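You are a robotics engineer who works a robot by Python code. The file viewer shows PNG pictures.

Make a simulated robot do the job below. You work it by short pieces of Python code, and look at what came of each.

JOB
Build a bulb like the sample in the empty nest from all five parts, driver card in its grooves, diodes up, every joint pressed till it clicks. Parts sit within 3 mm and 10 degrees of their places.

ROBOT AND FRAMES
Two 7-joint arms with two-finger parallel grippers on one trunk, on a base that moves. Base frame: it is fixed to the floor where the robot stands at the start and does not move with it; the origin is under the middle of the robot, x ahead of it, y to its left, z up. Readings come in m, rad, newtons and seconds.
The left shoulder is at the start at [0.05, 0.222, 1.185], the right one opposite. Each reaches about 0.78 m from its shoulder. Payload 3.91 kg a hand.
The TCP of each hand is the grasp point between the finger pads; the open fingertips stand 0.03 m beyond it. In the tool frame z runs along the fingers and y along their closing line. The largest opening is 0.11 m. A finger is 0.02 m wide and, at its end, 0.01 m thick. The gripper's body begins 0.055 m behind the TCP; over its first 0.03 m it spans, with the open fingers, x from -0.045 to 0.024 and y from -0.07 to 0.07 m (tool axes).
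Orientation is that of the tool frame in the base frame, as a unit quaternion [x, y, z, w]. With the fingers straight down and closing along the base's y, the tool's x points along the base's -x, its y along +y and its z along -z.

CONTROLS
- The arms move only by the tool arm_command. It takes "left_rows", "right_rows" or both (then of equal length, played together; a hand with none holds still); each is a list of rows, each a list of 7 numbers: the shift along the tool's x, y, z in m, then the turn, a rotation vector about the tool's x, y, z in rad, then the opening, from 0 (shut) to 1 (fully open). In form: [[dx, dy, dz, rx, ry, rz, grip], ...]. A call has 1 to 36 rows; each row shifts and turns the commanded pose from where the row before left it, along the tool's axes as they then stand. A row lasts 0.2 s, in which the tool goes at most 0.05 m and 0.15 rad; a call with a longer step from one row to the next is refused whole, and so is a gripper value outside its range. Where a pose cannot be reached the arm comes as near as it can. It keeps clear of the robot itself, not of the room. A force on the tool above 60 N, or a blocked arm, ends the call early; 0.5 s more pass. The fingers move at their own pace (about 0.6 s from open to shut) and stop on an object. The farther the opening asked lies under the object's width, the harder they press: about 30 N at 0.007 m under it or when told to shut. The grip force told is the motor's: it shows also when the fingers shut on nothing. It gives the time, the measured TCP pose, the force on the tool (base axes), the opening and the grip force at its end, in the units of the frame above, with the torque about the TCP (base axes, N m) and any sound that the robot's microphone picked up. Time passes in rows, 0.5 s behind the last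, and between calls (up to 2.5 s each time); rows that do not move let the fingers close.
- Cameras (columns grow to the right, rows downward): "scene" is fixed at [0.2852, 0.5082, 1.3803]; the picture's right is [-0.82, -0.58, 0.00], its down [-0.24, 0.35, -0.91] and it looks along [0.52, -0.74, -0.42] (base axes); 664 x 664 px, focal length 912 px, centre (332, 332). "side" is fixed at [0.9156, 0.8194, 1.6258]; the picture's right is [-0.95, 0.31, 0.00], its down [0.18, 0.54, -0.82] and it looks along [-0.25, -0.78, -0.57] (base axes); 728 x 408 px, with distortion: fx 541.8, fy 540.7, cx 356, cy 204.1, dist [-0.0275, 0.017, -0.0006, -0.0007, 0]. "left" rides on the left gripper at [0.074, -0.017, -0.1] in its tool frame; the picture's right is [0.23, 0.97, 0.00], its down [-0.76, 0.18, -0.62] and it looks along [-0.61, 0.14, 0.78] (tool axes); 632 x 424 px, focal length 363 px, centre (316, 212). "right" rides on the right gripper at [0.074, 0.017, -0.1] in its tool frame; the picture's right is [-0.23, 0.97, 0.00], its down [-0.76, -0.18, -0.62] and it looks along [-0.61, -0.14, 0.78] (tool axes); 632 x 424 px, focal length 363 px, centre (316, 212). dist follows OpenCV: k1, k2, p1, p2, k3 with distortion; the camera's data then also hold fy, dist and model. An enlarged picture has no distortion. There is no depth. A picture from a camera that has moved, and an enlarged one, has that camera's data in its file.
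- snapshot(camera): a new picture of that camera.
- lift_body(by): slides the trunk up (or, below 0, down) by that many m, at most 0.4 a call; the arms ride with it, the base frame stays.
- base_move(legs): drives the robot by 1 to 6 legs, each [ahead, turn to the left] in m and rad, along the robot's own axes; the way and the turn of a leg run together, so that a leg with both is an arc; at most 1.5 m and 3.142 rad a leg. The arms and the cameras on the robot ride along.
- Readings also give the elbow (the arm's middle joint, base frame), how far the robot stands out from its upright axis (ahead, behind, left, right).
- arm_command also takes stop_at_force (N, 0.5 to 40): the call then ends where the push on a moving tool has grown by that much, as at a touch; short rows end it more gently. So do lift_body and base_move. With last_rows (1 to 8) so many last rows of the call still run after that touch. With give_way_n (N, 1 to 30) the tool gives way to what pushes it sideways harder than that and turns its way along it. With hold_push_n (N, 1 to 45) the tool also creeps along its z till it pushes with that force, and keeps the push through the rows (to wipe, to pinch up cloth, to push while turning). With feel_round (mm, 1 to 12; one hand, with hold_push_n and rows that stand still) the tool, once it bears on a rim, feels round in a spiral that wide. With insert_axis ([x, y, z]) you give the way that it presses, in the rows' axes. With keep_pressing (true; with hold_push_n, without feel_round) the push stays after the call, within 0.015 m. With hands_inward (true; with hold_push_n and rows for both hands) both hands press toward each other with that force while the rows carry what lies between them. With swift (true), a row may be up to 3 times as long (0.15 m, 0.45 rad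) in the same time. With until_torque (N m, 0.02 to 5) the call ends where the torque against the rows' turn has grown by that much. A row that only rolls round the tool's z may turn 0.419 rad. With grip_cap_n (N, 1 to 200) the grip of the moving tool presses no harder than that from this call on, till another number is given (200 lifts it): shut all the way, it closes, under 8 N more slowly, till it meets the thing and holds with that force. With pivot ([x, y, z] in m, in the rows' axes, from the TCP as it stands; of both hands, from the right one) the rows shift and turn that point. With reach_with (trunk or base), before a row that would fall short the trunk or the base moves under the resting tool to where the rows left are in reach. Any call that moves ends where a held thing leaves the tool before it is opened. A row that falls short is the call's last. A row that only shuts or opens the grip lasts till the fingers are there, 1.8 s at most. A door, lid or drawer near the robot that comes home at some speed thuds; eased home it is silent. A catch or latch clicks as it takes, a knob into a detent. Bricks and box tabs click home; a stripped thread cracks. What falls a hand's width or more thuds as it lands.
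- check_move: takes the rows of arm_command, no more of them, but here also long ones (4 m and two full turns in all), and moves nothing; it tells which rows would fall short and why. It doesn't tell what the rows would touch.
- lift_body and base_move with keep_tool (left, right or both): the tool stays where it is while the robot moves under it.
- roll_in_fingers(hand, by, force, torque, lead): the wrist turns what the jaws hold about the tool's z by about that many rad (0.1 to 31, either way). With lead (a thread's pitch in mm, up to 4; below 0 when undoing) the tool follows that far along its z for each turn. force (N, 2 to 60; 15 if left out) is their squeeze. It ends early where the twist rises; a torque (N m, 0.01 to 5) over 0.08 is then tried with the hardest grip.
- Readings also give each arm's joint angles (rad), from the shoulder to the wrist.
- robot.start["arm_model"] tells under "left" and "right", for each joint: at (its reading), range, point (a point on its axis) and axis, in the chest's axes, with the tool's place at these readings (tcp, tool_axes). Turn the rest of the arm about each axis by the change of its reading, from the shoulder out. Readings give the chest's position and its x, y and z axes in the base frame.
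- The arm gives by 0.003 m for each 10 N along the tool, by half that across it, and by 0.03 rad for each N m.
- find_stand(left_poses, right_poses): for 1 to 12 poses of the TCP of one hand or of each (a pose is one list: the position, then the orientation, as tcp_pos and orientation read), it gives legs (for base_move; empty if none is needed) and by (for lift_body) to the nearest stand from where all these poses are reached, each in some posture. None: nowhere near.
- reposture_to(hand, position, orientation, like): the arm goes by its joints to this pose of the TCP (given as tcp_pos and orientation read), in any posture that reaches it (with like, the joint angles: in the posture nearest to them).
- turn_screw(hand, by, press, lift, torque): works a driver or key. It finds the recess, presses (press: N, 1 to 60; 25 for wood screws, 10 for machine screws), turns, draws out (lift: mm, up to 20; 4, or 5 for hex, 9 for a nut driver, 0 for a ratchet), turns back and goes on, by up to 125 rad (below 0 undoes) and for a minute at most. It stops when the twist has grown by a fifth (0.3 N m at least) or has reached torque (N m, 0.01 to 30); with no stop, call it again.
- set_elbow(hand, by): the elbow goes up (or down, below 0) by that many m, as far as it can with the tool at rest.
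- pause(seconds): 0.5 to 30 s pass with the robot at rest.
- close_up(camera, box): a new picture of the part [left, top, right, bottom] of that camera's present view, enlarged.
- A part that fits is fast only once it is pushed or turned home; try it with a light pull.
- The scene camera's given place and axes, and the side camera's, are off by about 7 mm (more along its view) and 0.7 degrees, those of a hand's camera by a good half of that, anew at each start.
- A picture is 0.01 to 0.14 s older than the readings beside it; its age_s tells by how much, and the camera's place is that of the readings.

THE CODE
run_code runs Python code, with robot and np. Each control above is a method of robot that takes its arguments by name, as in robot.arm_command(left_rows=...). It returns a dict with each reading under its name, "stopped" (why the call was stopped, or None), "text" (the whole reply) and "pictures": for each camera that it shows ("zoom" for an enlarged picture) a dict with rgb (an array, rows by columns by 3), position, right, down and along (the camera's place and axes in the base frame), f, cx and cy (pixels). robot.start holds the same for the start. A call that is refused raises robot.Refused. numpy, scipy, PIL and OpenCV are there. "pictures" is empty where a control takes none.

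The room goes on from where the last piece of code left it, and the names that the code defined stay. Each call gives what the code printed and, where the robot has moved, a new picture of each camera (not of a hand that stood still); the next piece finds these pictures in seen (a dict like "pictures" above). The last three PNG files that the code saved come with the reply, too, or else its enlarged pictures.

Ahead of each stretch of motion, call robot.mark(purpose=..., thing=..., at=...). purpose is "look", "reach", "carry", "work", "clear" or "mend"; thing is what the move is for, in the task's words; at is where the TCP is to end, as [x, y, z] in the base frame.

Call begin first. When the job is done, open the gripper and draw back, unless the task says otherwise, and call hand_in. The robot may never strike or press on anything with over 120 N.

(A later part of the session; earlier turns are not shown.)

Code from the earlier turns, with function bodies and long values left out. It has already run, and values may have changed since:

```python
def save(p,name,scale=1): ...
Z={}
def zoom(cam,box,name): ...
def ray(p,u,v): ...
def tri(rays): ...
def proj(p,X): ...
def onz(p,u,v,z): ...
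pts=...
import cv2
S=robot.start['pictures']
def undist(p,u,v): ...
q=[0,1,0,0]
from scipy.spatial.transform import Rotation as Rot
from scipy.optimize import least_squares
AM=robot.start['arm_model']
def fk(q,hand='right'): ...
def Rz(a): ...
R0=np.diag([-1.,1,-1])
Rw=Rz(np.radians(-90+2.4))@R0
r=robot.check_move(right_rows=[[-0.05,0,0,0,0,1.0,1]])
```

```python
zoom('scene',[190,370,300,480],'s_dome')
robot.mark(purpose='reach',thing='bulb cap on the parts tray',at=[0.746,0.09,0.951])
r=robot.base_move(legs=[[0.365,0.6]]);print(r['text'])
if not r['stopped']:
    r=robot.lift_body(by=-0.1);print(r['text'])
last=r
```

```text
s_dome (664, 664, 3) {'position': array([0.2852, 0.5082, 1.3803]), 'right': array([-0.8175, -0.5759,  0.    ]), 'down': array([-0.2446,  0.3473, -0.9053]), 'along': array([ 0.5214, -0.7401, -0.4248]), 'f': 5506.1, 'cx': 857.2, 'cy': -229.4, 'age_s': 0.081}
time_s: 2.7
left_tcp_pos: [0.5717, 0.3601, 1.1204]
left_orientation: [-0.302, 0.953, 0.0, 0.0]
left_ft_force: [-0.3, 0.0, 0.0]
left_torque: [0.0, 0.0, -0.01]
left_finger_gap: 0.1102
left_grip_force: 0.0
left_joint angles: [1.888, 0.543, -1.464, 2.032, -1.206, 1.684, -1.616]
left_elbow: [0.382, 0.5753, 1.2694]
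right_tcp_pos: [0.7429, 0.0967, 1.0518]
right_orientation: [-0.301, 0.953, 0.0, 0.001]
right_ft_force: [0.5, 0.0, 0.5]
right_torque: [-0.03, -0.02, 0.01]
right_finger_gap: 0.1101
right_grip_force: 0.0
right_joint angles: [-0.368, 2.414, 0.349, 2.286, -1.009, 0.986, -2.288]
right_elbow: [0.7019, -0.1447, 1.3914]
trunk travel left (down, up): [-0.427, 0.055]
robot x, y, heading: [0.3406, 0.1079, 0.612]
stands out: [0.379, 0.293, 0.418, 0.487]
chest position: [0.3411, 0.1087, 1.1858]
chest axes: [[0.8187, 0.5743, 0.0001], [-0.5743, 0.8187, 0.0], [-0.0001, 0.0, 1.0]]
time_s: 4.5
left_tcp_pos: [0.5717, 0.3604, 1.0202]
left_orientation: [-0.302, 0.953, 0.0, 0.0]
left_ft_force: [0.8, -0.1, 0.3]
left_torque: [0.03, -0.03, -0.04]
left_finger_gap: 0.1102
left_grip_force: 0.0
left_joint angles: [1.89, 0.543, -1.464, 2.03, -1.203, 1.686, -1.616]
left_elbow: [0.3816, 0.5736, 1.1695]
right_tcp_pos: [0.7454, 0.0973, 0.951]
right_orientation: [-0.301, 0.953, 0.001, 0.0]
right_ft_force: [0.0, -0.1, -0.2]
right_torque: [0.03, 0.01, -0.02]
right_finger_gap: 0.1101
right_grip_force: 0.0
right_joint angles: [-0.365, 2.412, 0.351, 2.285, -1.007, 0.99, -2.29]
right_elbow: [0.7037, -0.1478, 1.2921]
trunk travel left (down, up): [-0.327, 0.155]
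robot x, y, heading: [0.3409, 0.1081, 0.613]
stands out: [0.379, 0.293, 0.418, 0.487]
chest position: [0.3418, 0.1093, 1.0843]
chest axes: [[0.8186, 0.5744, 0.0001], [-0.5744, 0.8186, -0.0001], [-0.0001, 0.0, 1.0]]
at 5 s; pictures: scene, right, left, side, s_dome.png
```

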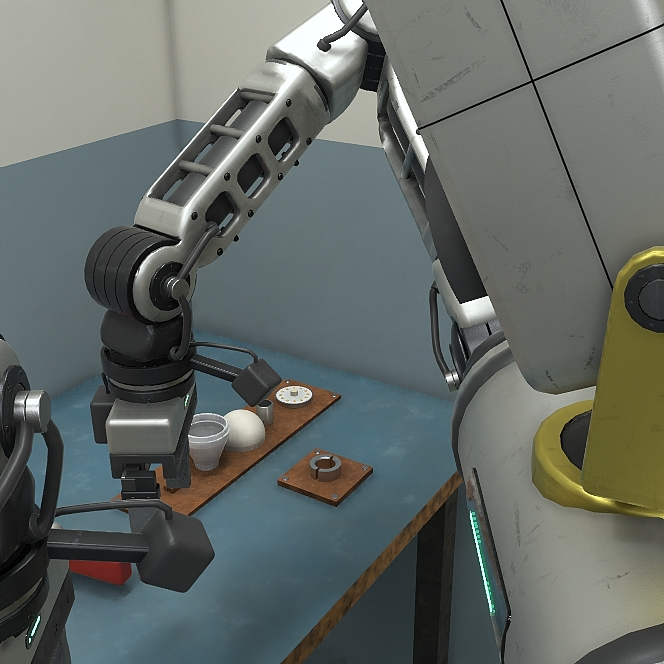

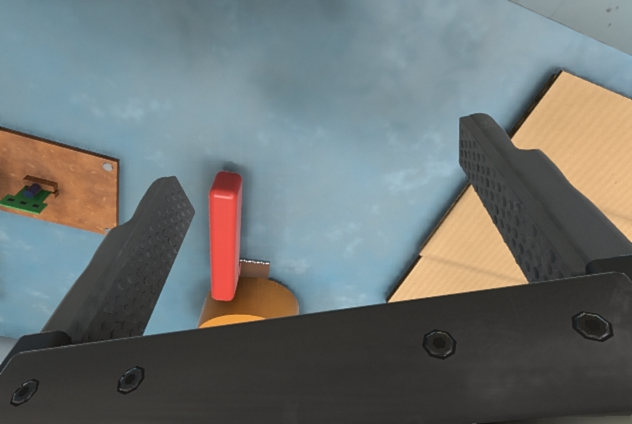

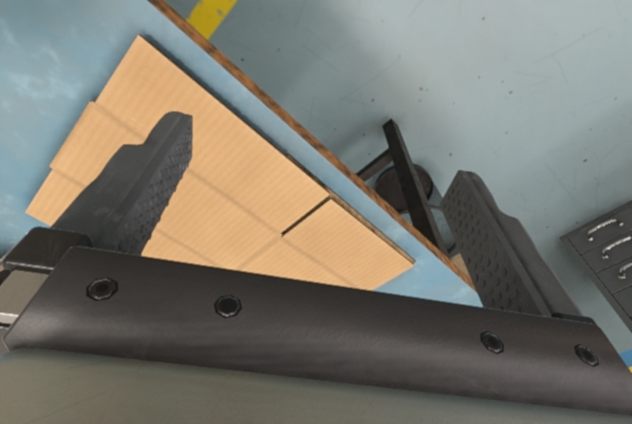

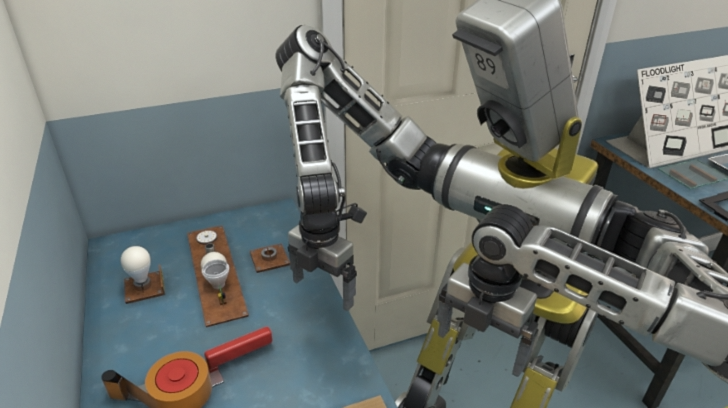

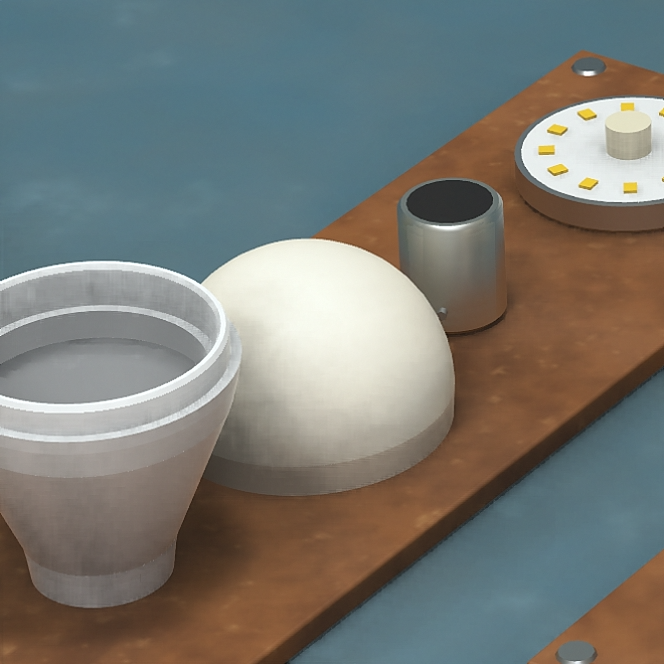

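```python
from scipy.spatial.transform import Slerp
LOG={}
def zq(cam,box,name):
    p=robot.close_up(camera=cam,box=[int(round(b)) for b in box])['pictures']['zoom'];p['cam']=cam;Z[name]=p;return p
def snap(cam,name):
    p=robot.snapshot(camera=cam)['pictures'][cam];p['cam']=cam;Z[name]=p;return p
SZ={'scene':(664,664),'side':(728,408),'right':(632,424),'left':(632,424)}
def zat(cam,X,name,mag=6,p0=None):
    if p0 is None: p0=S[cam] if cam in('scene','side') else robot.snapshot(camera=cam)['pictures'][cam]
    u,v=proj(p0,X) if len(X)==3 else X
    W,H=SZ[cam];w,h=round(W/mag),round(H/mag)
    l=int(np.clip(u-w/2,0,W-w));t=int(np.clip(v-h/2,0,H-h))
    return zq(cam,[l,t,l+w,t+h],name)
def pose(r): return np.array(r['right_tcp_pos'],float),Rot.from_quat(r['right_orientation']).as_matrix()
def brief(r):
    p,R=pose(r)
    e=Rot.from_matrix(R@R0.T).as_euler('zyx',degrees=True)
    print('tcp',p,'yaw,ry,rx',np.round(e,2),'F',r['right_ft_force'],'T',r['right_torque'],'gap',r['right_finger_gap'],'grip',r['right_grip_force'],'elbow',r['right_elbow'],'q',r['right_joint angles'],'chest',r['chest position'],'stopped',r['stopped'])
    known=('left_','right_','trunk travel','robot x','stands out','chest ')
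    for l in r['text'].split('\n'):
        if not l.startswith(known): print('   >',l)
def rows_from(P,Rs,G,p0,Ra):
    rows=[];p=np.array(p0,float);R=Ra
    for pi,Ri,g in zip(P,Rs,G):
        rows.append([float(x) for x in [*(R.T@(pi-p)),*Rot.from_matrix(R.T@Ri).as_rotvec(),np.clip(g,0,1)]]);p=pi;R=Ri
    return rows
def path(p0,Ra,way,Rb,g0,g1,v=0.035,w=0.13,blend=0.03,turn=(0,1),gr=(0,1),nmin=2):
    W=[np.array(p0,float)]+[np.array(x,float) for x in way]
    C=[W[0]]
    for i in range(1,len(W)-1):
        a,b,c=W[i-1],W[i],W[i+1];la,lc=np.linalg.norm(a-b),np.linalg.norm(c-b)
        A=b+(a-b)/la*min(blend,la/2);B=b+(c-b)/lc*min(blend,lc/2)
        C+=[(1-t)**2*A+2*t*(1-t)*b+t*t*B for t in np.linspace(0,1,12)]
    C.append(W[-1]);C=np.array(C);s=np.r_[0,np.cumsum(np.linalg.norm(np.diff(C,axis=0),axis=1)+1e-9)]
    rv=Rot.from_matrix(Ra.T@Rb).as_rotvec()
    for n in range(nmin,60):
        k=np.arange(n)+0.5;sp=np.minimum(1,np.minimum(k,n-k)/2.0);u=np.cumsum(sp)/sp.sum()
        P=np.stack([np.interp(u*s[-1],s,C[:,j]) for j in range(3)],1)
        ut=np.clip((u-turn[0])/(turn[1]-turn[0]),0,1);ug=np.clip((u-gr[0])/(gr[1]-gr[0]),0,1)
        rows=rows_from(P,[Ra@Rot.from_rotvec(rv*t).as_matrix() for t in ut],g0+(g1-g0)*ug,p0,Ra)
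        a=np.array(rows)
        if np.linalg.norm(a[:,:3],axis=1).max()<=v and np.linalg.norm(a[:,3:6],axis=1).max()<=w: return rows
LOG['A']=last
p,R=pose(last)
snap('right','A_r');zat('right',(60,185),'A_r_card',5)
zat('side',p+[0,0,0.01],'A_d',4);zat('scene',p+[0,0,0.01],'A_s',4)
rows=path(p,R,[[0.88,-0.15,0.94]],Rw,1,1,w=0.145)
print(len(rows),robot.check_move(right_rows=rows+[[-0.114,0.053,0.04,0,0,0,1],[0,0,0.09,0,0,0,1],[-0.07,0,0,0,0,0,1],[0,0,-0.1,0,0,0,1],[0.125,-0.13,0,0,0,0,1],[0,0,0.1,0,0,0,1]])['text'])
for n in ['A_r_card','A_d','A_s']: save(Z[n],n+'.png')
```

```text
17 every row is in reach
at 5 s; pictures: scene, side, A_r_card.png, A_d.png, A_s.png
```

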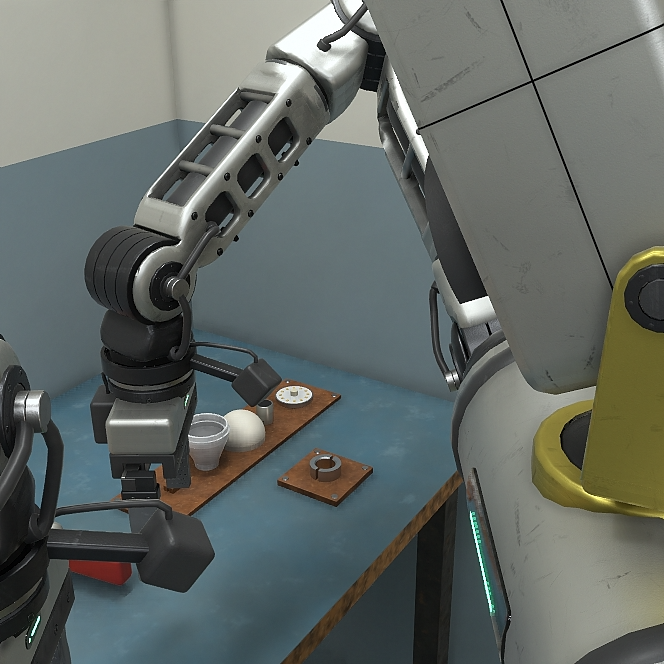

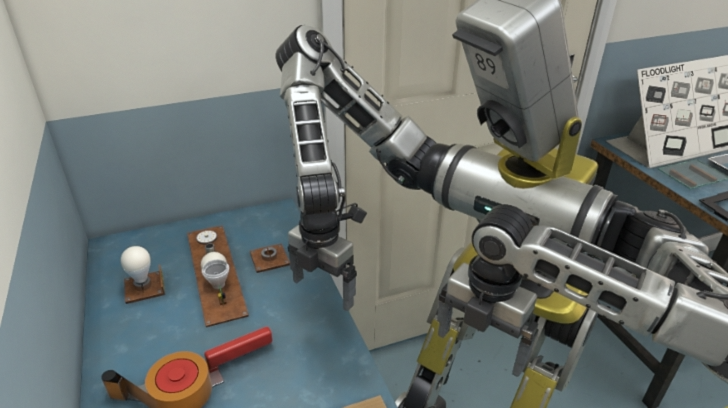

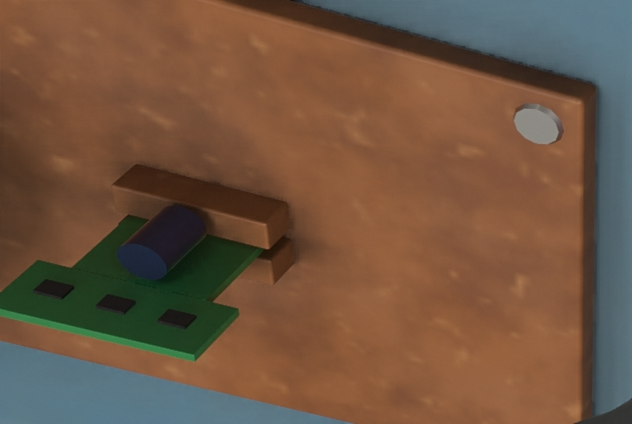

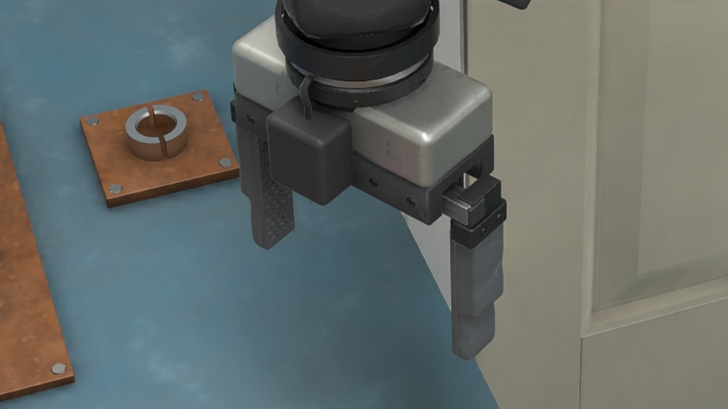

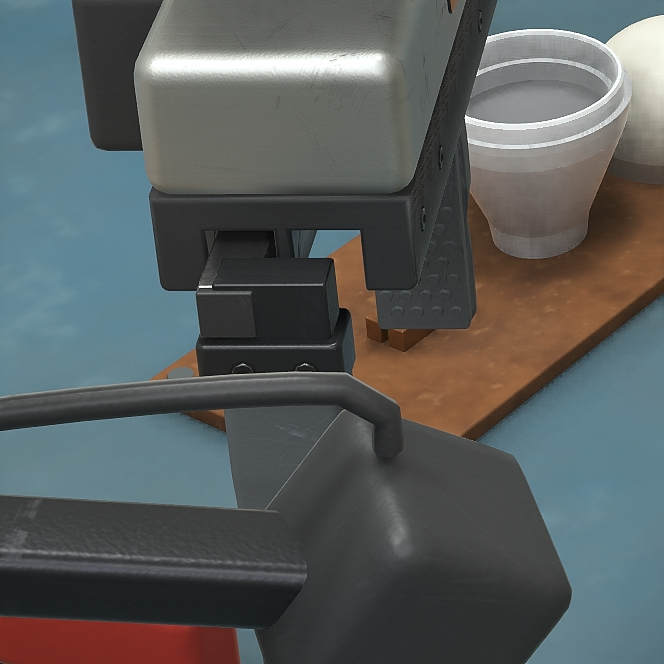

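```python
robot.mark(purpose='reach',thing='bulb cap',at=[0.88,-0.15,0.94])
r=robot.arm_command(right_rows=rows);brief(r);last=LOG['B']=r
cp,cR=np.array([0.88,-0.15,0.94]),Rw.copy()
p,R=pose(r)
p0=snap('right','B_r')
zat('right',[0.803,-0.209,0.785],'B_r_nest',3,p0)
zat('right',[0.933,-0.148,0.815],'B_r_hous',3.5,p0)
zat('right',[0.94,-0.29,0.79],'B_r_cap',4,p0)
for n in ['B_r_nest','B_r_hous','B_r_cap']: save(Z[n],n+'.png',2)
```

```text
tcp [ 0.879  -0.1485  0.939 ] yaw,ry,rx [-87.73  -0.08   0.08] F [-0.4, 0.4, 0.9] T [0.03, -0.02, 0.03] gap 0.1101 grip 0.0 elbow [0.6438, -0.2325, 1.2725] q [0.087, 2.293, -0.632, 1.85, -0.887, 1.0, -1.204] chest [0.3419, 0.1093, 1.0846] stopped None
   > time_s: 8.3
   > right joints allow a turn about the tool's z of: [4.538, -1.92]
at 8 s; pictures: scene, right, side, B_r_nest.png, B_r_hous.png, B_r_cap.png
```

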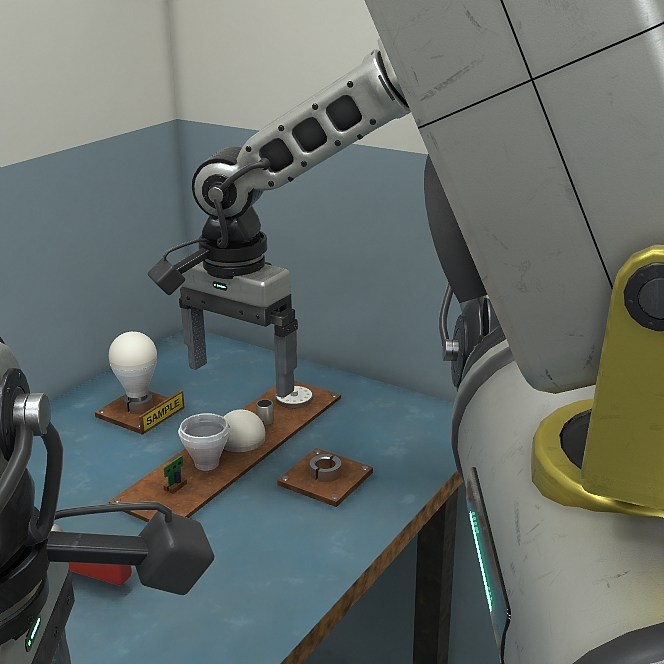

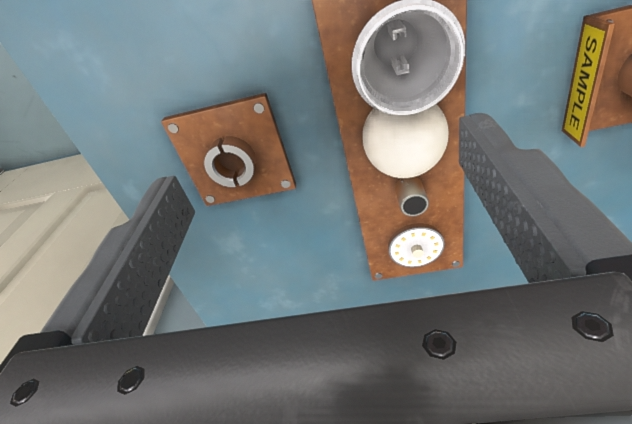

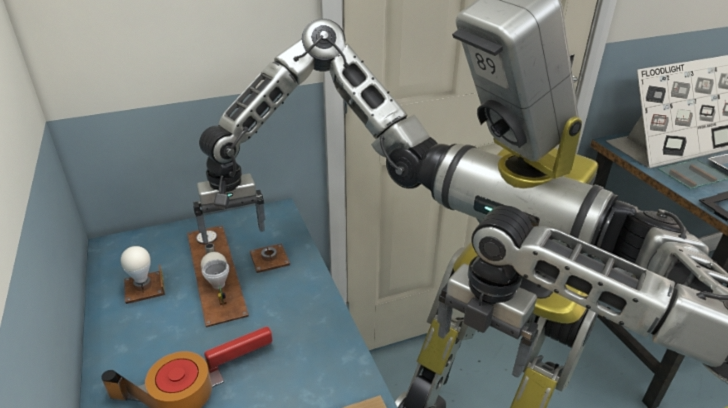

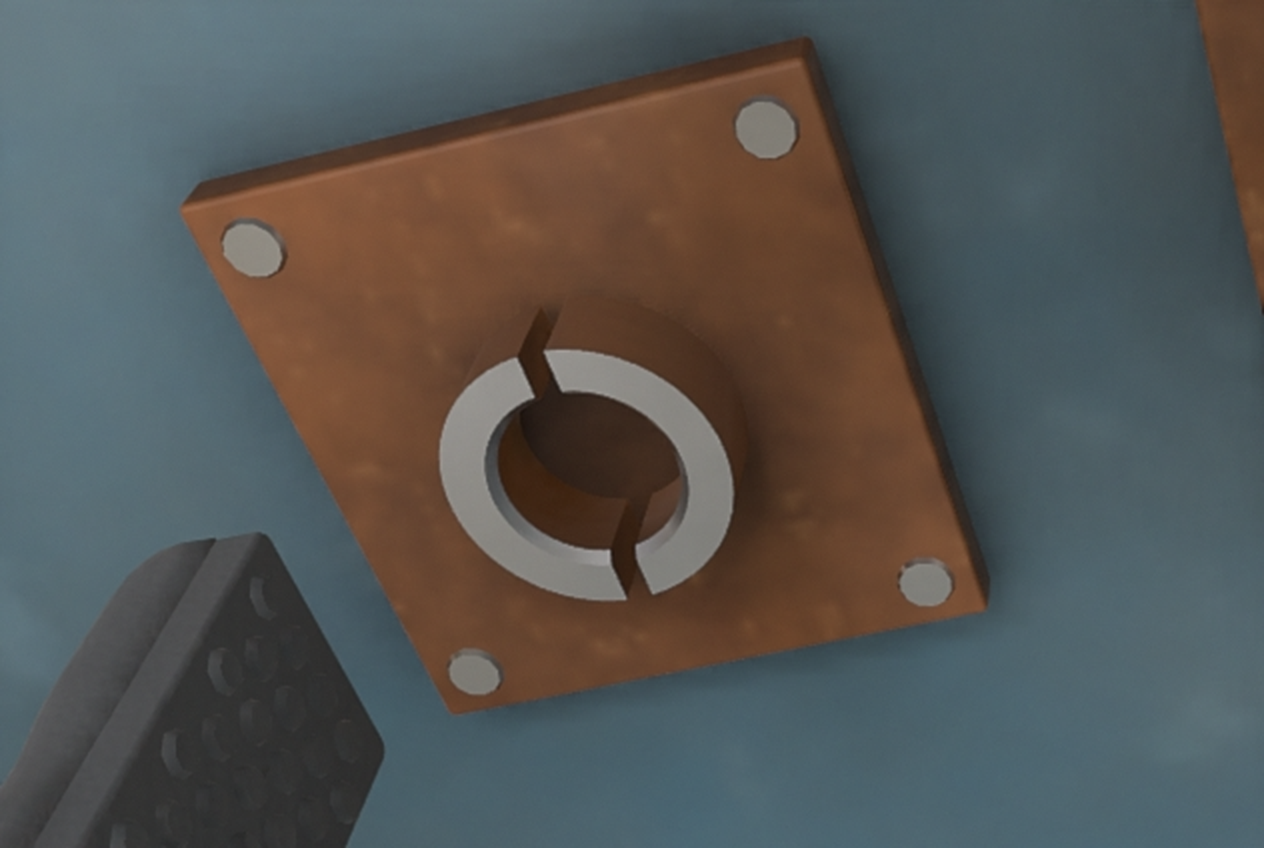

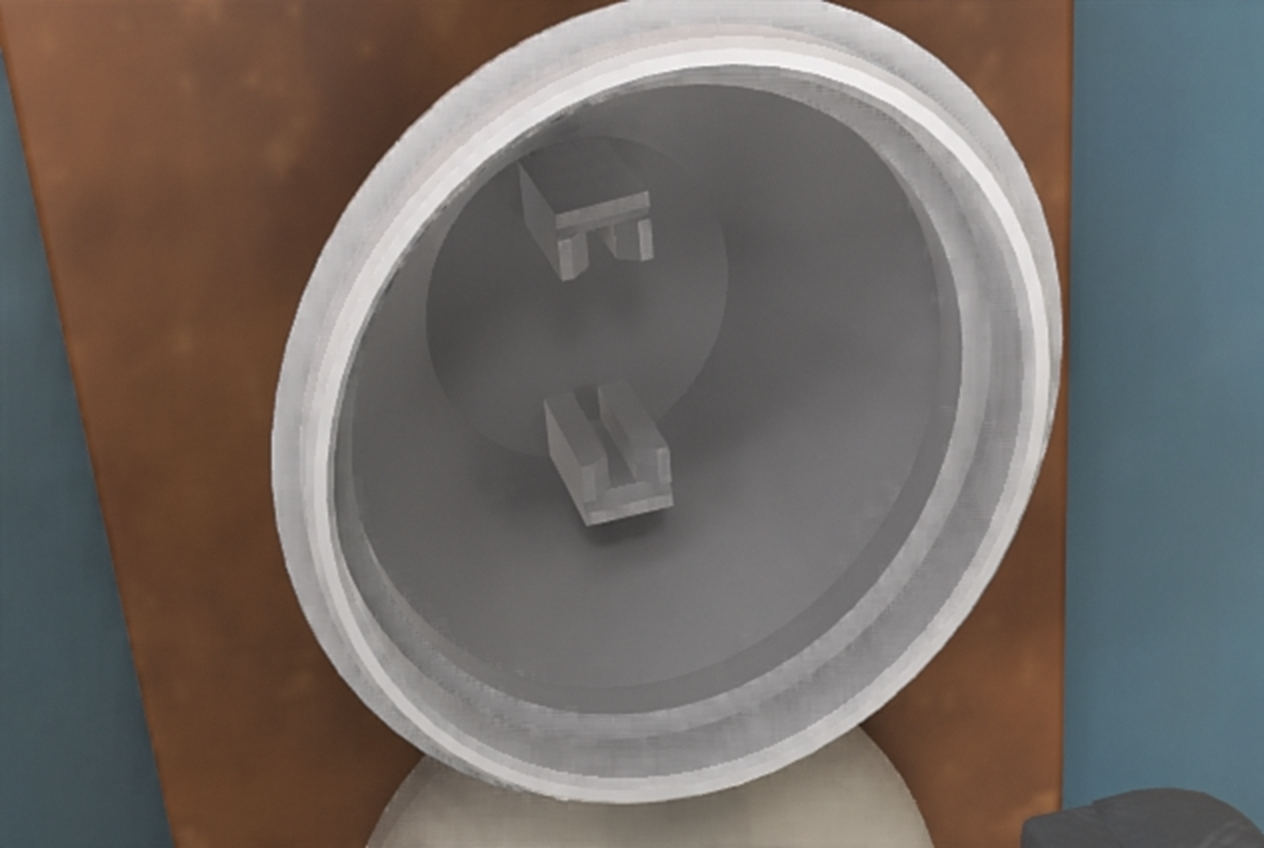

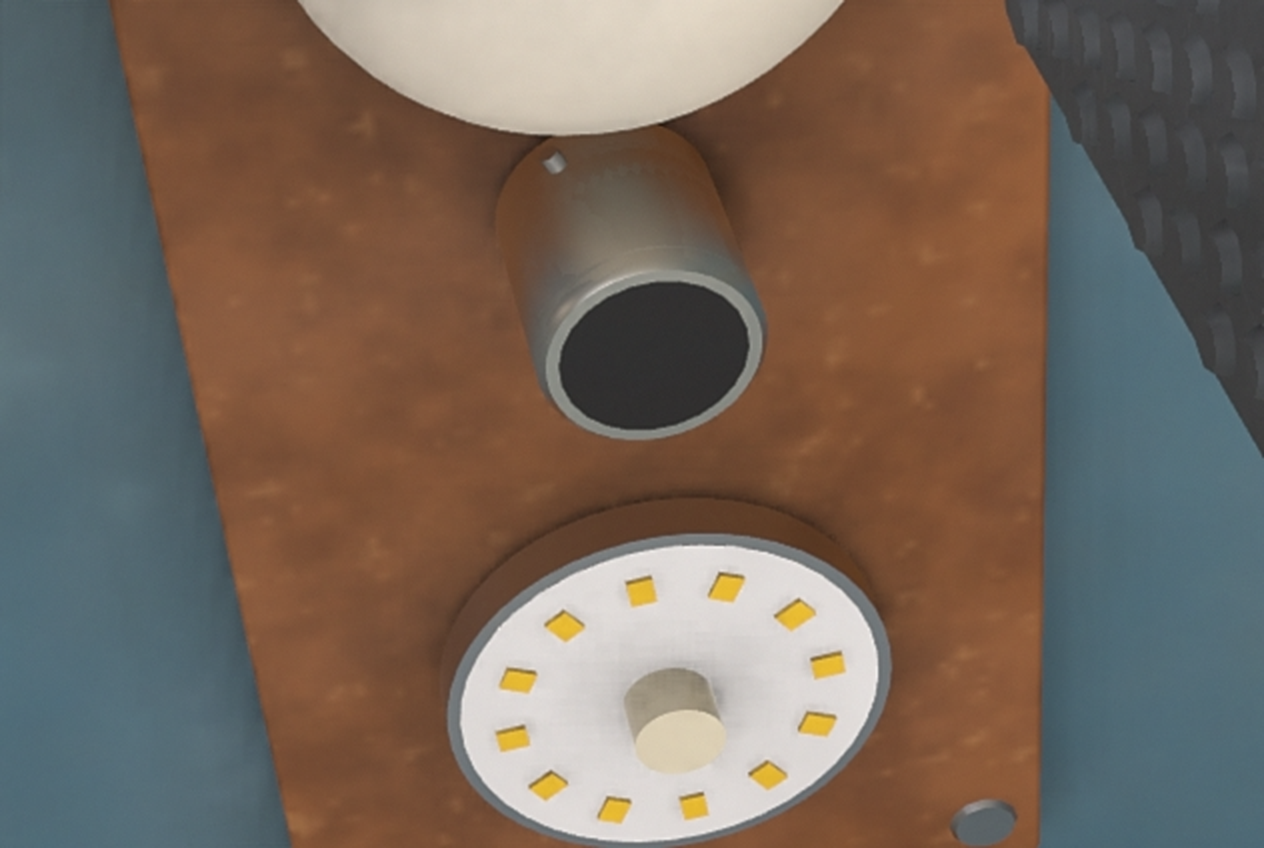

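```python
zat('scene',p+R@[0,0.06,0.0],'B_s_fp',6)
zat('scene',p+R@[0,-0.06,0.0],'B_s_fm',6)
zat('scene',p+R@[0.024,0,-0.06],'B_s_body',6)
zat('side',p+R@[0,0,-0.015],'B_d_f',5.5)
zat('right',(170,205),'B_r_fm',6);zat('right',(485,140),'B_r_fp',6);zat('right',(416,252),'B_r_led',6)
zat('right',(405,135),'B_r_dome',4.5);zat('right',(412,195),'B_r_cap6',6);zat('right',(400,50),'B_r_gr',6)
zat('right',(80,385),'B_r_sL',4);zat('right',(440,345),'B_r_s3',6);zat('right',(590,326),'B_r_s4',6)
def montage(names,out,scale=1,cols=2,gamma=1.0):
    ims=[Z[n]['rgb'] if isinstance(n,str) else n for n in names]
    h=max(i.shape[0] for i in ims);w=max(i.shape[1] for i in ims);rows_=(len(ims)+cols-1)//cols
    M=np.zeros((h*rows_,w*cols,3),np.uint8)
    for k,i in enumerate(ims): M[k//cols*h:k//cols*h+i.shape[0],k%cols*w:k%cols*w+i.shape[1]]=i
    if gamma!=1: M=(255*(M/255.)**gamma).astype(np.uint8)
    save({'rgb':M},out,scale)
montage(['B_s_fp','B_s_fm'],'m1.png',gamma=0.7)
montage(['B_s_body','B_d_f'],'m2.png',gamma=0.7)
montage(['B_r_fm','B_r_fp','B_r_sL','B_r_s3','B_r_s4','B_r_led'],'m3.png',gamma=0.7)
for n in ['A_r','B_r']:
    pp,RR=pose(LOG[n[0]]);c=Z[n]
    print(RR.T@(c['position']-pp),RR.T@c['right'],RR.T@c['down'],RR.T@c['along'])
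pp,RR=pose(robot.start);c=S['right'];print(RR.T@(c['position']-pp),RR.T@c['right'],RR.T@c['down'],RR.T@c['along'])
print([Z[n]['position'] for n in ['B_r','B_r_fm','B_r_nest']])
```

```text
[ 0.0747  0.0166 -0.1   ] [-0.2259  0.9742  0.0012] [-0.7614 -0.1757 -0.624 ] [-0.6076 -0.1418  0.7814]
[ 0.0723  0.0173 -0.1015] [-0.226   0.9741  0.0006] [-0.7613 -0.1762 -0.6239] [-0.6077 -0.1415  0.7815]
[ 0.0725  0.0166 -0.1012] [-0.2237  0.9746 -0.0031] [-0.7634 -0.1771 -0.6212] [-0.6061 -0.1365  0.7835]
[array([ 0.8933, -0.0757,  1.0406]), array([ 0.8933, -0.0757,  1.0406]), array([ 0.8933, -0.0757,  1.0406])]
at 8 s; pictures: m1.png, m2.png, m3.png
```

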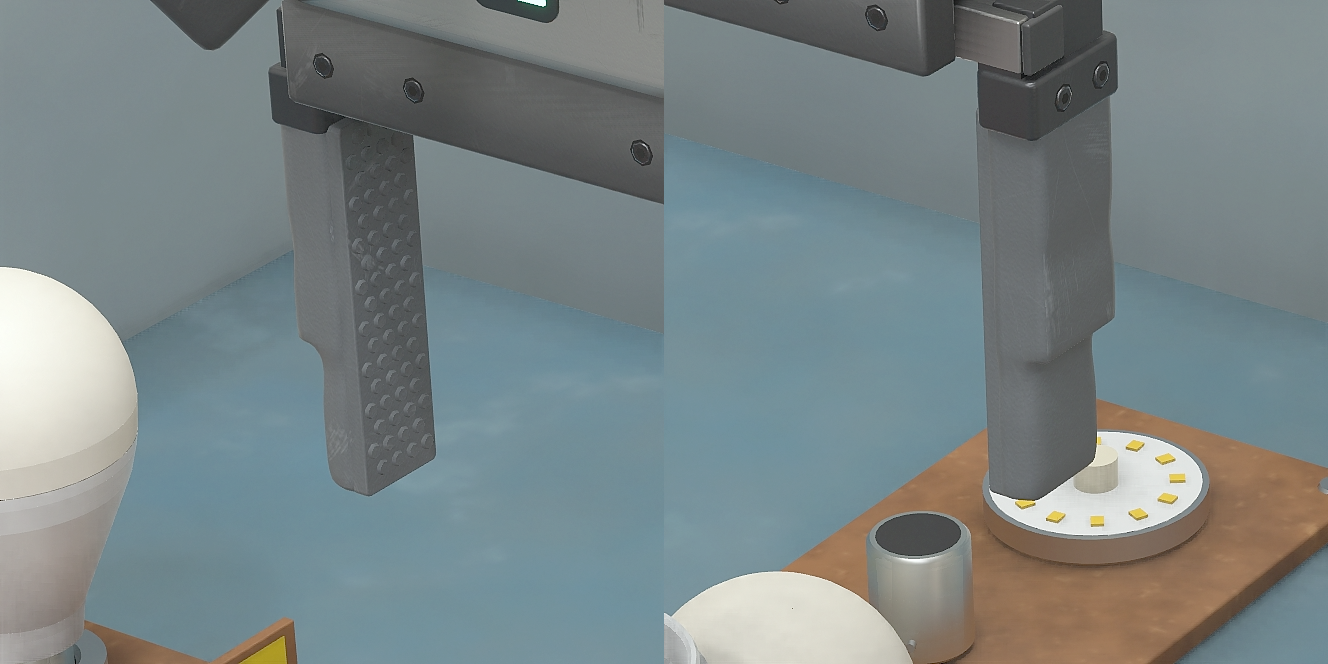

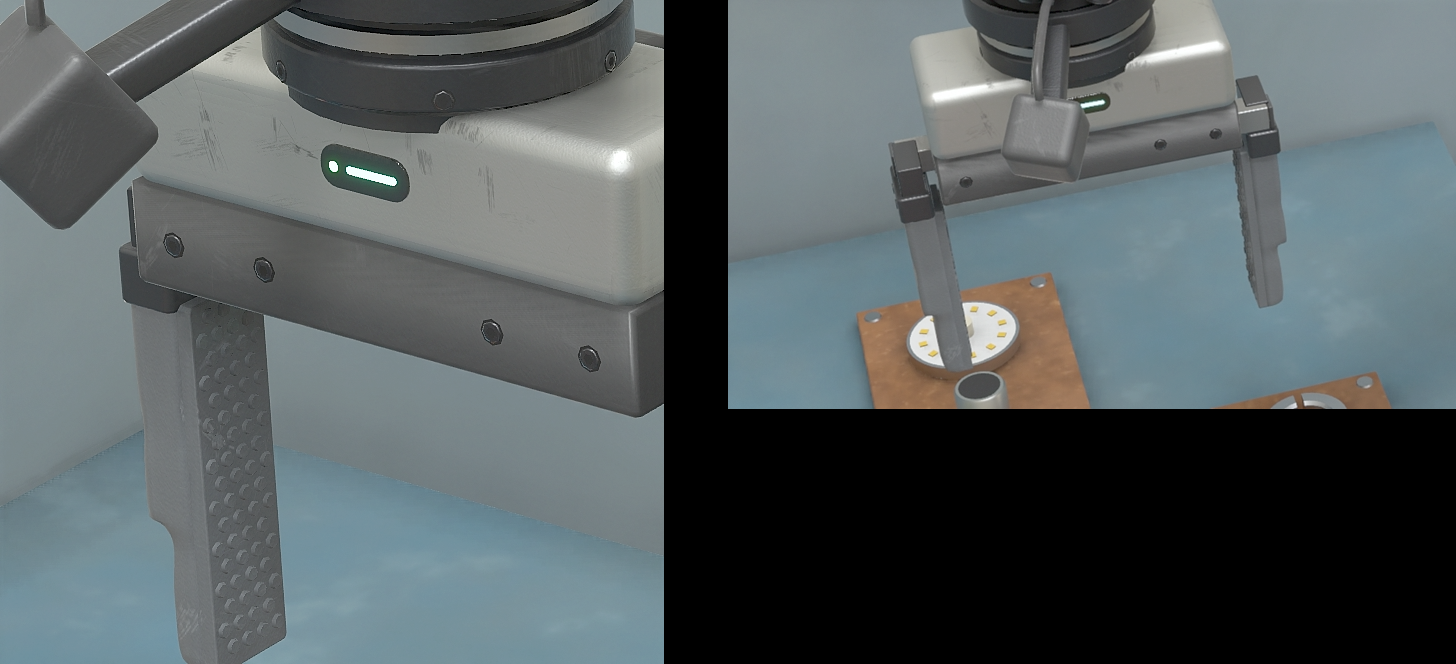

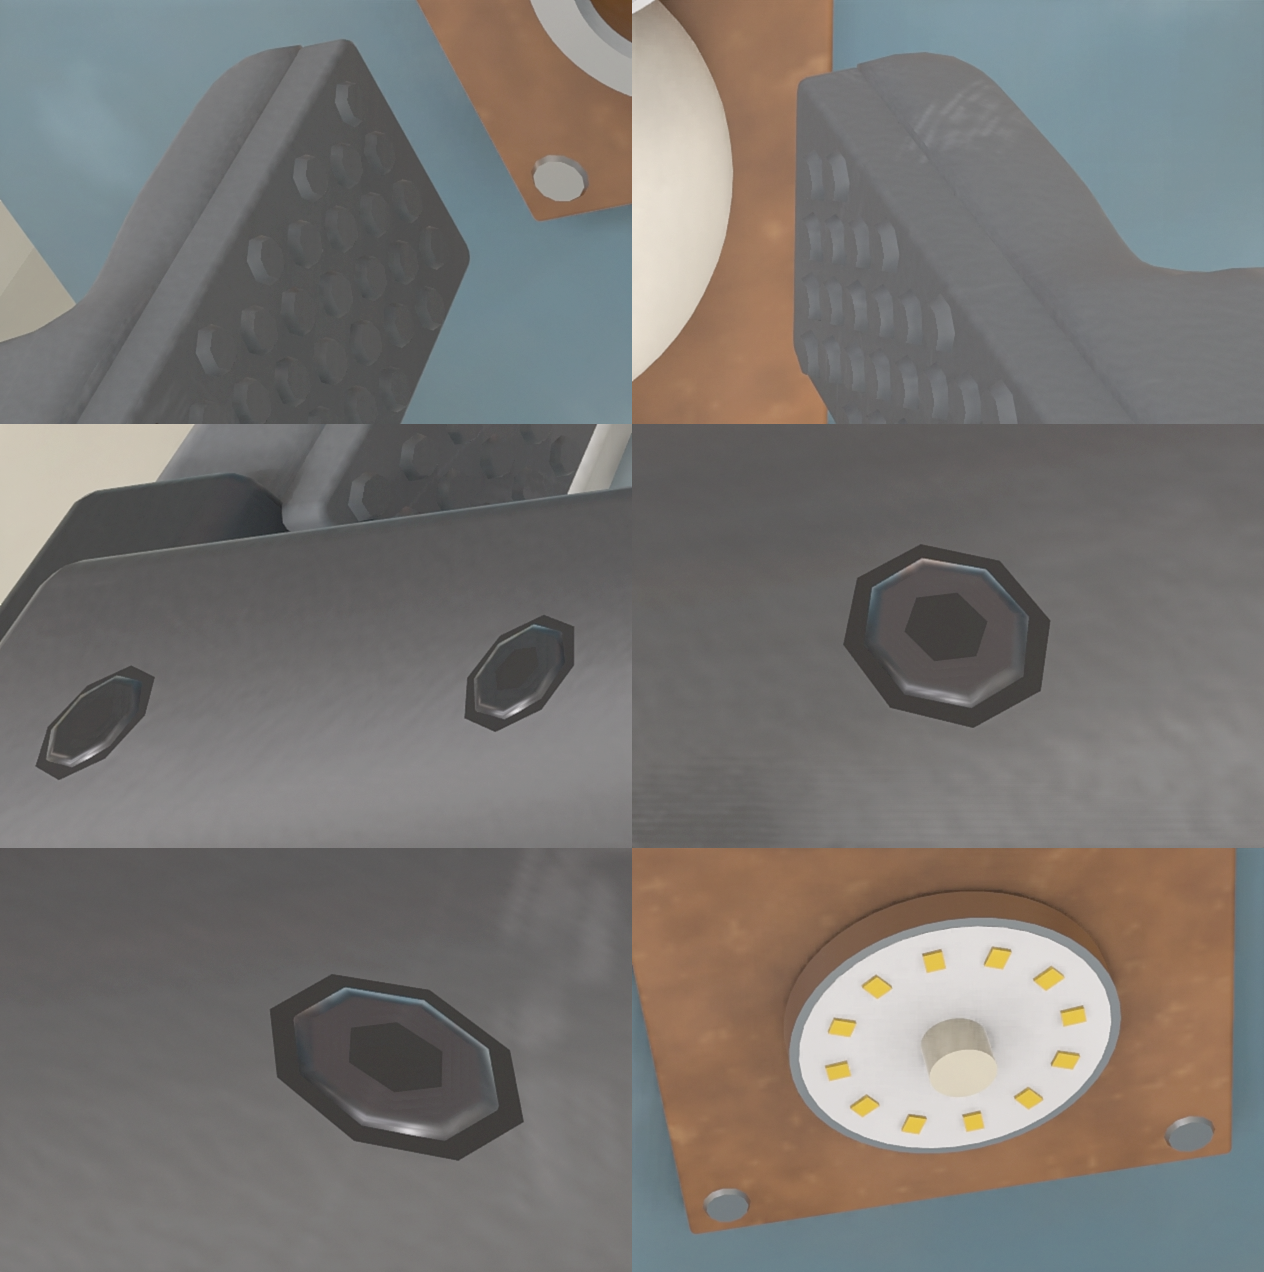

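```python
for n in Z:
    if 'cam' not in Z[n]: Z[n]['cam']='scene' if n.startswith('s_') else 'side'
def orth(M):
    U,_,Vt=np.linalg.svd(M);return U@Vt
C0={c:(np.array(S[c]['position']),orth(np.stack([S[c]['right'],S[c]['down'],S[c]['along']],1))) for c in('scene','side')}
C0['right']=(np.array([0.074,0.017,-0.1]),orth(np.array([[-0.2252,0.9743,0],[-0.762,-0.1763,-0.623],[-0.6071,-0.140,0.7821]]).T))
OBS=[] # (picture, point, u, v, sigma px)
for k in ['n_farL','n_farR','n_nearL','n_nearR','t_farL','t_farR','knob','cap']:
    for n,u,v in pts[k]: OBS.append((n,k,u,v,0.8))
OBS+=[('s_card','t_nearL',104,420,.8),('d_near','t_nearL',292,372,.8),('s_card','t_nearR',418,555,.8),('d_near','t_nearR',508,316,.8),('A_r_card','t_nearR',537,126,1),
('B_r_nest','n_nearR',253/2,250/2,.6),('B_r_nest','n_nearL',766/2,130/2,.6),('B_r_nest','n_farR',474/2,673/2,.6),('B_r_nest','n_farL',925/2,584/2,.6),
('B_r_led','t_farL',558,287,1),('B_r_led','t_farR',95,358,1),('B_r_led','knob',331,225,1),('B_r_cap','cap',655/2,356/2,1),
('B_s_body','s4',174,244,.8),('B_s_body','s3',264,269,.8),('B_s_body','s2',491,332,.8),('B_s_body','s1',589,358,.8),
('B_d_f','s4',238,182,.8),('B_d_f','s2',432,144.5,.8),('B_d_f','s1',487.5,133,.8),
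('B_r_sL','s1',95,298,2),('B_r_sL','s2',519,249,2),('B_r_s3','s3',314.5,211,2.5),('B_r_s4','s4',395,218,2.5),
('B_s_fp','fpn',369,495,2),('B_s_fp','fpf',436,458,2),('B_r_fp','fpn',167,80,3),('B_r_fp','fpf',162,346,6),('B_r_fm','fmn',347,39,3),('B_r_fm','fmf',471,257,3),('B_s_fm','fmn',325,489,2.5)]
TOOLPT=('s1','s2','s3','s4','fpn','fpf','fmn','fmf')
def toolpt(k,T,gap):
    sx,a,b,sz,fx,e,fz=T
    if k[0]=='s': return np.array([sx,{'1':-a,'2':-b,'3':b,'4':a}[k[1]],sz])
    return np.array([fx if k[2]=='n' else -fx,(gap/2+e)*(1 if k[1]=='p' else -1),fz])
T0=np.array([0.024,0.05,0.027,-0.062,0.0098,0.0003,0.0298])
CAL={};ST={};WP={}
def pj(p,o,Rc,X):
    d=(np.asarray(X)-o)@Rc
    return np.stack([p['cx']+p['f']*d[...,0]/d[...,2],p['cy']+p['f']*d[...,1]/d[...,2]],-1)
def stn(n): return n.split('_')[0]
def BA(verbose=True):
    global TT
    wp=sorted({o[1] for o in OBS if o[1] not in TOOLPT});sts=sorted({stn(o[0]) for o in OBS if stn(o[0]) in LOG})
    w0=[WP[k] if k in WP else tri([ray(Z[o[0]],o[2],o[3]) for o in OBS if o[1]==k])[0] for k in wp]
    x0=np.r_[np.zeros(18),T0,np.zeros(6*len(sts)),np.ravel(w0)]
    def un(x):
        cal={c:(C0[c][0]+x[6*i:6*i+3],C0[c][1]@Rot.from_rotvec(x[6*i+3:6*i+6]).as_matrix()) for i,c in enumerate(('scene','side','right'))}
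        st={}
        for i,s in enumerate(sts):
            p_,R_=pose(LOG[s]);d=x[25+6*i:31+6*i];st[s]=(p_+d[:3],Rot.from_rotvec(d[3:]).as_matrix()@R_)
        return cal,x[18:25],st,dict(zip(wp,x[25+6*len(sts):].reshape(-1,3)))
    def res(x):
        cal,T,st,W=un(x);out=[]
        for n,k,u,v,s in OBS:
            p_=Z[n];o,Rc=cal[p_['cam']]
            if p_['cam']=='right': tp,tR=st[stn(n)];o,Rc=tp+tR@o,tR@Rc
            if k in TOOLPT: tp,tR=st[stn(n)];X=tp+tR@toolpt(k,T,LOG[stn(n)]['right_finger_gap'])
            else: X=W[k]
            out+=list((pj(p_,o,Rc,X)-[u,v])/s)
        out+=list(x[:18]/np.repeat([.007,.012,.007,.012,.003,.006],3))
        out+=list((T-T0)/[.002,.01,.01,.01,.0003,.0004,.0003])
        for i,s in enumerate(sts):
            out+=list(x[25+6*i:31+6*i]/np.repeat([.0007,.002],3))
            if s+'_r' in Z: out+=list((st[s][0]+st[s][1]@C0['right'][0]-Z[s+'_r']['position'])/.0009)
        for g in ('n_','t_'):
            zs=np.array([W[k][2] for k in wp if k.startswith(g)]);out+=list((zs-zs.mean())/.0001)
        return np.array(out)
    s=least_squares(res,x0,x_scale=1e-3);cal,TT,st,W=un(s.x);CAL.update(cal);ST.update(st);WP.update(W)
    if verbose:
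        print('chi2',2*s.cost,'n',len(s.fun)-len(s.x));print(s.x[:18].reshape(3,6));print('T',TT)
        for i,k in enumerate(sts): print(k,st[k][0],s.x[25+6*i:31+6*i])
        for k in wp: print(k,W[k])
        for o,e in zip(OBS,s.fun[:2*len(OBS)].reshape(-1,2)):
            if np.abs(e).max()>2: print('  big',o,e)
BA()
def camof(n):
    o,Rc=CAL[Z[n]['cam']]
    if Z[n]['cam']=='right':
        tp,tR=ST[stn(n)] if stn(n) in ST else pose(LOG[stn(n)]);o,Rc=tp+tR@o,tR@Rc
    return o,Rc
def P(n,X): return pj(Z[n],*camof(n),X)
def RAY(n,u,v):
    o,Rc=camof(n);p_=Z[n];d=Rc@[(u-p_['cx'])/p_['f'],(v-p_['cy'])/p_['f'],1];return o,d/np.linalg.norm(d)
def ONZ(n,u,v,z):
    o,d=RAY(n,u,v);return o+d*(z-o[2])/d[2]
def TRI(*l):
    x,e=tri([RAY(*a) for a in l]);return x,np.round(np.array(e)*1000,2)
for k in ['n_ring','hous','cardA','cardB']: print(k,*TRI(*pts[k]))
```

```text
chi2 21.27339529205408 n 78
[[-0.0012  0.0013 -0.0017  0.0005 -0.0068  0.0058]
 [-0.0025 -0.0013  0.0019  0.0067 -0.0022 -0.002 ]
 [ 0.0006  0.0017  0.0059 -0.0002 -0.0058 -0.0038]]
T [ 0.0233  0.0459  0.0252 -0.0644  0.0097  0.0008  0.0297]
A [0.7454 0.097  0.9511] [-0.     -0.0003  0.0001 -0.0001 -0.0006  0.0001]
B [ 0.879  -0.149   0.9394] [ 0.     -0.0005  0.0004  0.0012  0.0007 -0.0004]
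cap [ 0.9361 -0.2543  0.8116]
knob [ 0.94   -0.3201  0.7994]
n_farL [ 0.8376 -0.2319  0.7881]
n_farR [ 0.7717 -0.2351  0.7882]
n_nearL [ 0.8346 -0.1661  0.7881]
n_nearR [ 0.7685 -0.1692  0.7881]
t_farL [ 0.9788 -0.3551  0.7862]
t_farR [ 0.903  -0.3587  0.7862]
t_nearL [ 0.9631 -0.0294  0.7862]
t_nearR [ 0.8872 -0.0331  0.7862]
n_ring [ 0.803  -0.2005  0.8016] [0.03 0.03]
hous [ 0.9308 -0.1395  0.8376] [0.03 0.03]
cardA [ 0.9271 -0.0692  0.8196] [0.25 0.25]
cardB [ 0.9283 -0.0991  0.8191] [0.15 0.15]
at 8 s; pictures: none, as the robot has not moved
```

```python
from scipy.ndimage import map_coordinates,gaussian_filter
def circ(c,a=None,ax=None):
    if a is None: a=np.linspace(0,2*np.pi,181)
    L=np.stack([c[3]*np.cos(a),c[3]*np.sin(a),0*a],1)
    if ax is not None: L=L@ax.T
    return np.array(c[:3])+L
def cdist(n,c,uv,ax=None):
    Q=P(n,circ(c,np.linspace(0,2*np.pi,361),ax));uv=np.asarray(uv,float)
    i=np.argmin(((uv[:,None]-(Q[None,:-1]+Q[None,1:])/2)**2).sum(-1),1);t=Q[i+1]-Q[i];t/=np.linalg.norm(t,axis=1)[:,None];d=uv-Q[i]
    return t[:,0]*d[:,1]-t[:,1]*d[:,0]
def fitc(obs,c0,free=(0,1,2,3)):
    c0=np.array(c0,float);free=list(free)
    def f(x):
        c=c0.copy();c[free]=x;return np.concatenate([cdist(n,c,uv) for n,uv in obs if len(uv)])
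    s=least_squares(f,c0[free],x_scale=1e-3,loss='soft_l1',f_scale=0.7);c=c0.copy();c[free]=s.x
    return c,float(np.median(np.abs(s.fun)))
_G={}
def edges(n,c,arc=(0,360),w=4,N=60,thr=2.0,ax=None):
    key=(n,id(Z[n]))
    if key not in _G: _G[key]=gaussian_filter(Z[n]['rgb'].astype(float),(1,1,0))
    I=_G[key];o,_=camof(n);a0=np.arctan2(o[1]-c[1],o[0]-c[0])
    a=a0+np.radians(np.linspace(*arc,N));Q=P(n,circ(c,a,ax));t=P(n,circ(c,a+1e-3,ax))-Q;t/=np.linalg.norm(t,axis=1)[:,None];nr=np.stack([-t[:,1],t[:,0]],1)
    s=np.arange(-w-1,w+1.01,0.25);out=[]
    for q_,m in zip(Q,nr):
        L=q_+s[:,None]*m-0.5
        if L.min()<1 or L[:,0].max()>I.shape[1]-2 or L[:,1].max()>I.shape[0]-2: continue
        v=np.stack([map_coordinates(I[...,k],[L[:,1],L[:,0]],order=1) for k in range(3)],1)
        g=np.linalg.norm(v[8:]-v[:-8],axis=1)/2;j=g.argmax()
        if g[j]>thr and 0<j<len(g)-1: out.append(q_+s[j+4]*m)
    return np.array(out)
def auto(views,c,free=(0,1,2,3),ws=(5,3,2)):
    for w in ws: c,e=fitc([(n,edges(n,c,arc,w)) for n,arc in views],c,free)
    return c,round(e,2)
def over(n,curves=(),points=(),scale=2,gamma=1.0):
    im=cv2.resize(Z[n]['rgb'],None,fx=scale,fy=scale,interpolation=cv2.INTER_CUBIC)
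    if gamma!=1: im=(255*(im/255.)**gamma).astype(np.uint8)
    cols=[(255,0,0),(0,255,0),(0,120,255),(255,0,255),(255,160,0),(0,255,255)]
    for i,c in enumerate(curves):
        c=np.asarray(c)
        if c.ndim==1:
            for q_ in P(n,circ(c))[::2]*scale-0.5: cv2.circle(im,tuple(int(x*16) for x in q_),14,cols[i%6],-1,cv2.LINE_AA,4)
        else: cv2.polylines(im,[((P(n,c)*scale-0.5)*16).astype(np.int32)],False,cols[i%6],1,cv2.LINE_AA,4)
    for X in points: cv2.drawMarker(im,tuple(int(round(x)) for x in P(n,X)*scale-0.5),(255,0,0),cv2.MARKER_CROSS,9,1)
    return im
h=lambda l:np.array(l)/2
C={}
full=(0,360);near=(-75,75);far=(110,250)
C['nest_o'],e=auto([('s_nest',full),('d_nest',full),('B_r_nest',full)],[0.803,-0.2005,0.8016,0.0182]);print('nest_o',C['nest_o'],e)
C['nest_c'],e=auto([('s_nest',full),('d_nest',full),('B_r_nest',full)],[*C['nest_o'][:3],0.0126],ws=(3,2,2));print('nest_c',C['nest_c'],e)
C['nest_i'],e=auto([('s_nest',far),('d_nest',far),('B_r_nest',far)],[*C['nest_o'][:2],0.8002,0.0114],free=(2,3),ws=(3,2,2));print('nest_i',C['nest_i'],e)
C['cap_k'],e=auto([('s_parts2',full),('d_far',full),('B_r_cap6',full)],[*WP['cap'],0.0093],ws=(3,2,2));print('cap_k',C['cap_k'],e)
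C['cap_b'],e=fitc([('s_dome',[(460,332),(480,329),(497,321),(507,307)]),('B_r_cap',h([(496,220),(505,180),(530,150),(690,142),(712,185)]))],[*C['cap_k'][:2],0.785,0.011],(2,3));print('cap_b',C['cap_b'],e)
C['led_w'],e=auto([('s_parts2',full),('d_far',full),('B_r_led',full)],fitc([('s_parts2',[(250,210),(357,158),(466,207),(357,263)]),('B_r_led',[(167,205),(480,168),(345,78),(300,299)])],[0.94,-0.32,0.792,0.023])[0],ws=(2,2));print('led_w',C['led_w'],e)
C['led_o'],e=auto([('s_parts2',full),('d_far',full),('B_r_led',full)],C['led_w']+[0,0,-0.0003,0.0013],ws=(2,2));print('led_o',C['led_o'],e)
C['led_b'],e=fitc([('s_parts2',[(357,291),(300,283),(420,281)]),('B_r_led',[(340,43),(250,56)])],C['led_o'],(2,));print('led_b',C['led_b'],e)
C['knob'],e=auto([('s_parts2',near),('d_far',full),('B_r_led',full)],[*WP['knob'],0.005],ws=(3,2));print('knob',C['knob'],e)
c,e=fitc([('s_parts1',[(172,203),(300,134),(423,190),(290,260)]),('B_r_hous',h([(333,480),(735,65),(1037,360),(620,778)]))],[0.9308,-0.1395,0.8376,0.025])
C['h_i'],e=auto([('s_parts1',full),('B_r_hous',full)],c,ws=(2,2));print('h_i',C['h_i'],e)
c,e=fitc([('s_parts1',[(166,205),(305,128),(429,190),(290,267)]),('B_r_hous',h([(313,480),(735,47),(1049,360),(620,802)]))],[0.9308,-0.1395,0.8376,0.025])
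C['h_o'],e=auto([('s_parts1',full),('B_r_hous',full)],c,ws=(2,2));print('h_o',C['h_o'],e)
C['h_s'],e=fitc([('s_parts1',[(157,228),(290,295),(442,212),(200,277)]),('B_r_hous',h([(272,450),(400,139),(1061,340),(950,72)]))],C['h_o']+[0,0,-0.005,0.002]);print('h_s',C['h_s'],e)
C['h_b'],e=fitc([('s_parts1',[(250,420),(270,438),(310,446),(355,437),(381,412)]),('d_near',h([(636,325),(660,343),(700,347),(750,332),(780,296)]))],[*C['h_o'][:2],0.785,0.013]);print('h_b',C['h_b'],e)
C['d_b'],e=fitc([('s_dome',[(215,483),(260,493),(310,495),(370,485),(420,462),(446,436),(454,412)])],[0.933,-0.2,0.785,0.03],(0,1,3));print('d_b',C['d_b'],e)
montage([over('s_parts1',[C[k] for k in('h_i','h_o','h_s','h_b','d_b')])],'m1.png',cols=1)
montage([over('B_r_hous',[C[k] for k in('h_i','h_o','h_s','h_b','d_b')])],'m2.png',cols=1)
montage([over('B_r_cap6',[C[k] for k in('cap_k','cap_b')])],'m3.png',cols=1)
```

```text
nest_o [ 0.8031 -0.2007  0.8015  0.0181] 0.23
nest_c [ 0.8031 -0.2007  0.8015  0.0126] 0.23
nest_i [ 0.8031 -0.2007  0.8     0.0113] 0.25
cap_k [ 0.9361 -0.2545  0.8114  0.009 ] 0.25
cap_b [ 0.9361 -0.2545  0.7862  0.011 ] 0.18513010526428747
led_w [ 0.9401 -0.3203  0.7925  0.0236] 0.25
led_o [ 0.9401 -0.3202  0.7924  0.0251] 0.21
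led_b [ 0.9401 -0.3202  0.7863  0.0251] 0.2428025431933764
knob [ 0.9401 -0.3204  0.7993  0.0051] 0.26
h_i [ 0.9306 -0.1394  0.8384  0.0259] 0.16
h_o [ 0.9306 -0.1395  0.8384  0.0269] 0.21
h_s [ 0.9304 -0.1392  0.8329  0.0294] 0.3475709342870743
h_b [ 0.9305 -0.1396  0.7854  0.014 ] 0.23485204274033933
d_b [ 0.9341 -0.2049  0.785   0.0296] 0.19748183090617058
at 8 s; pictures: m1.png, m2.png, m3.png
```

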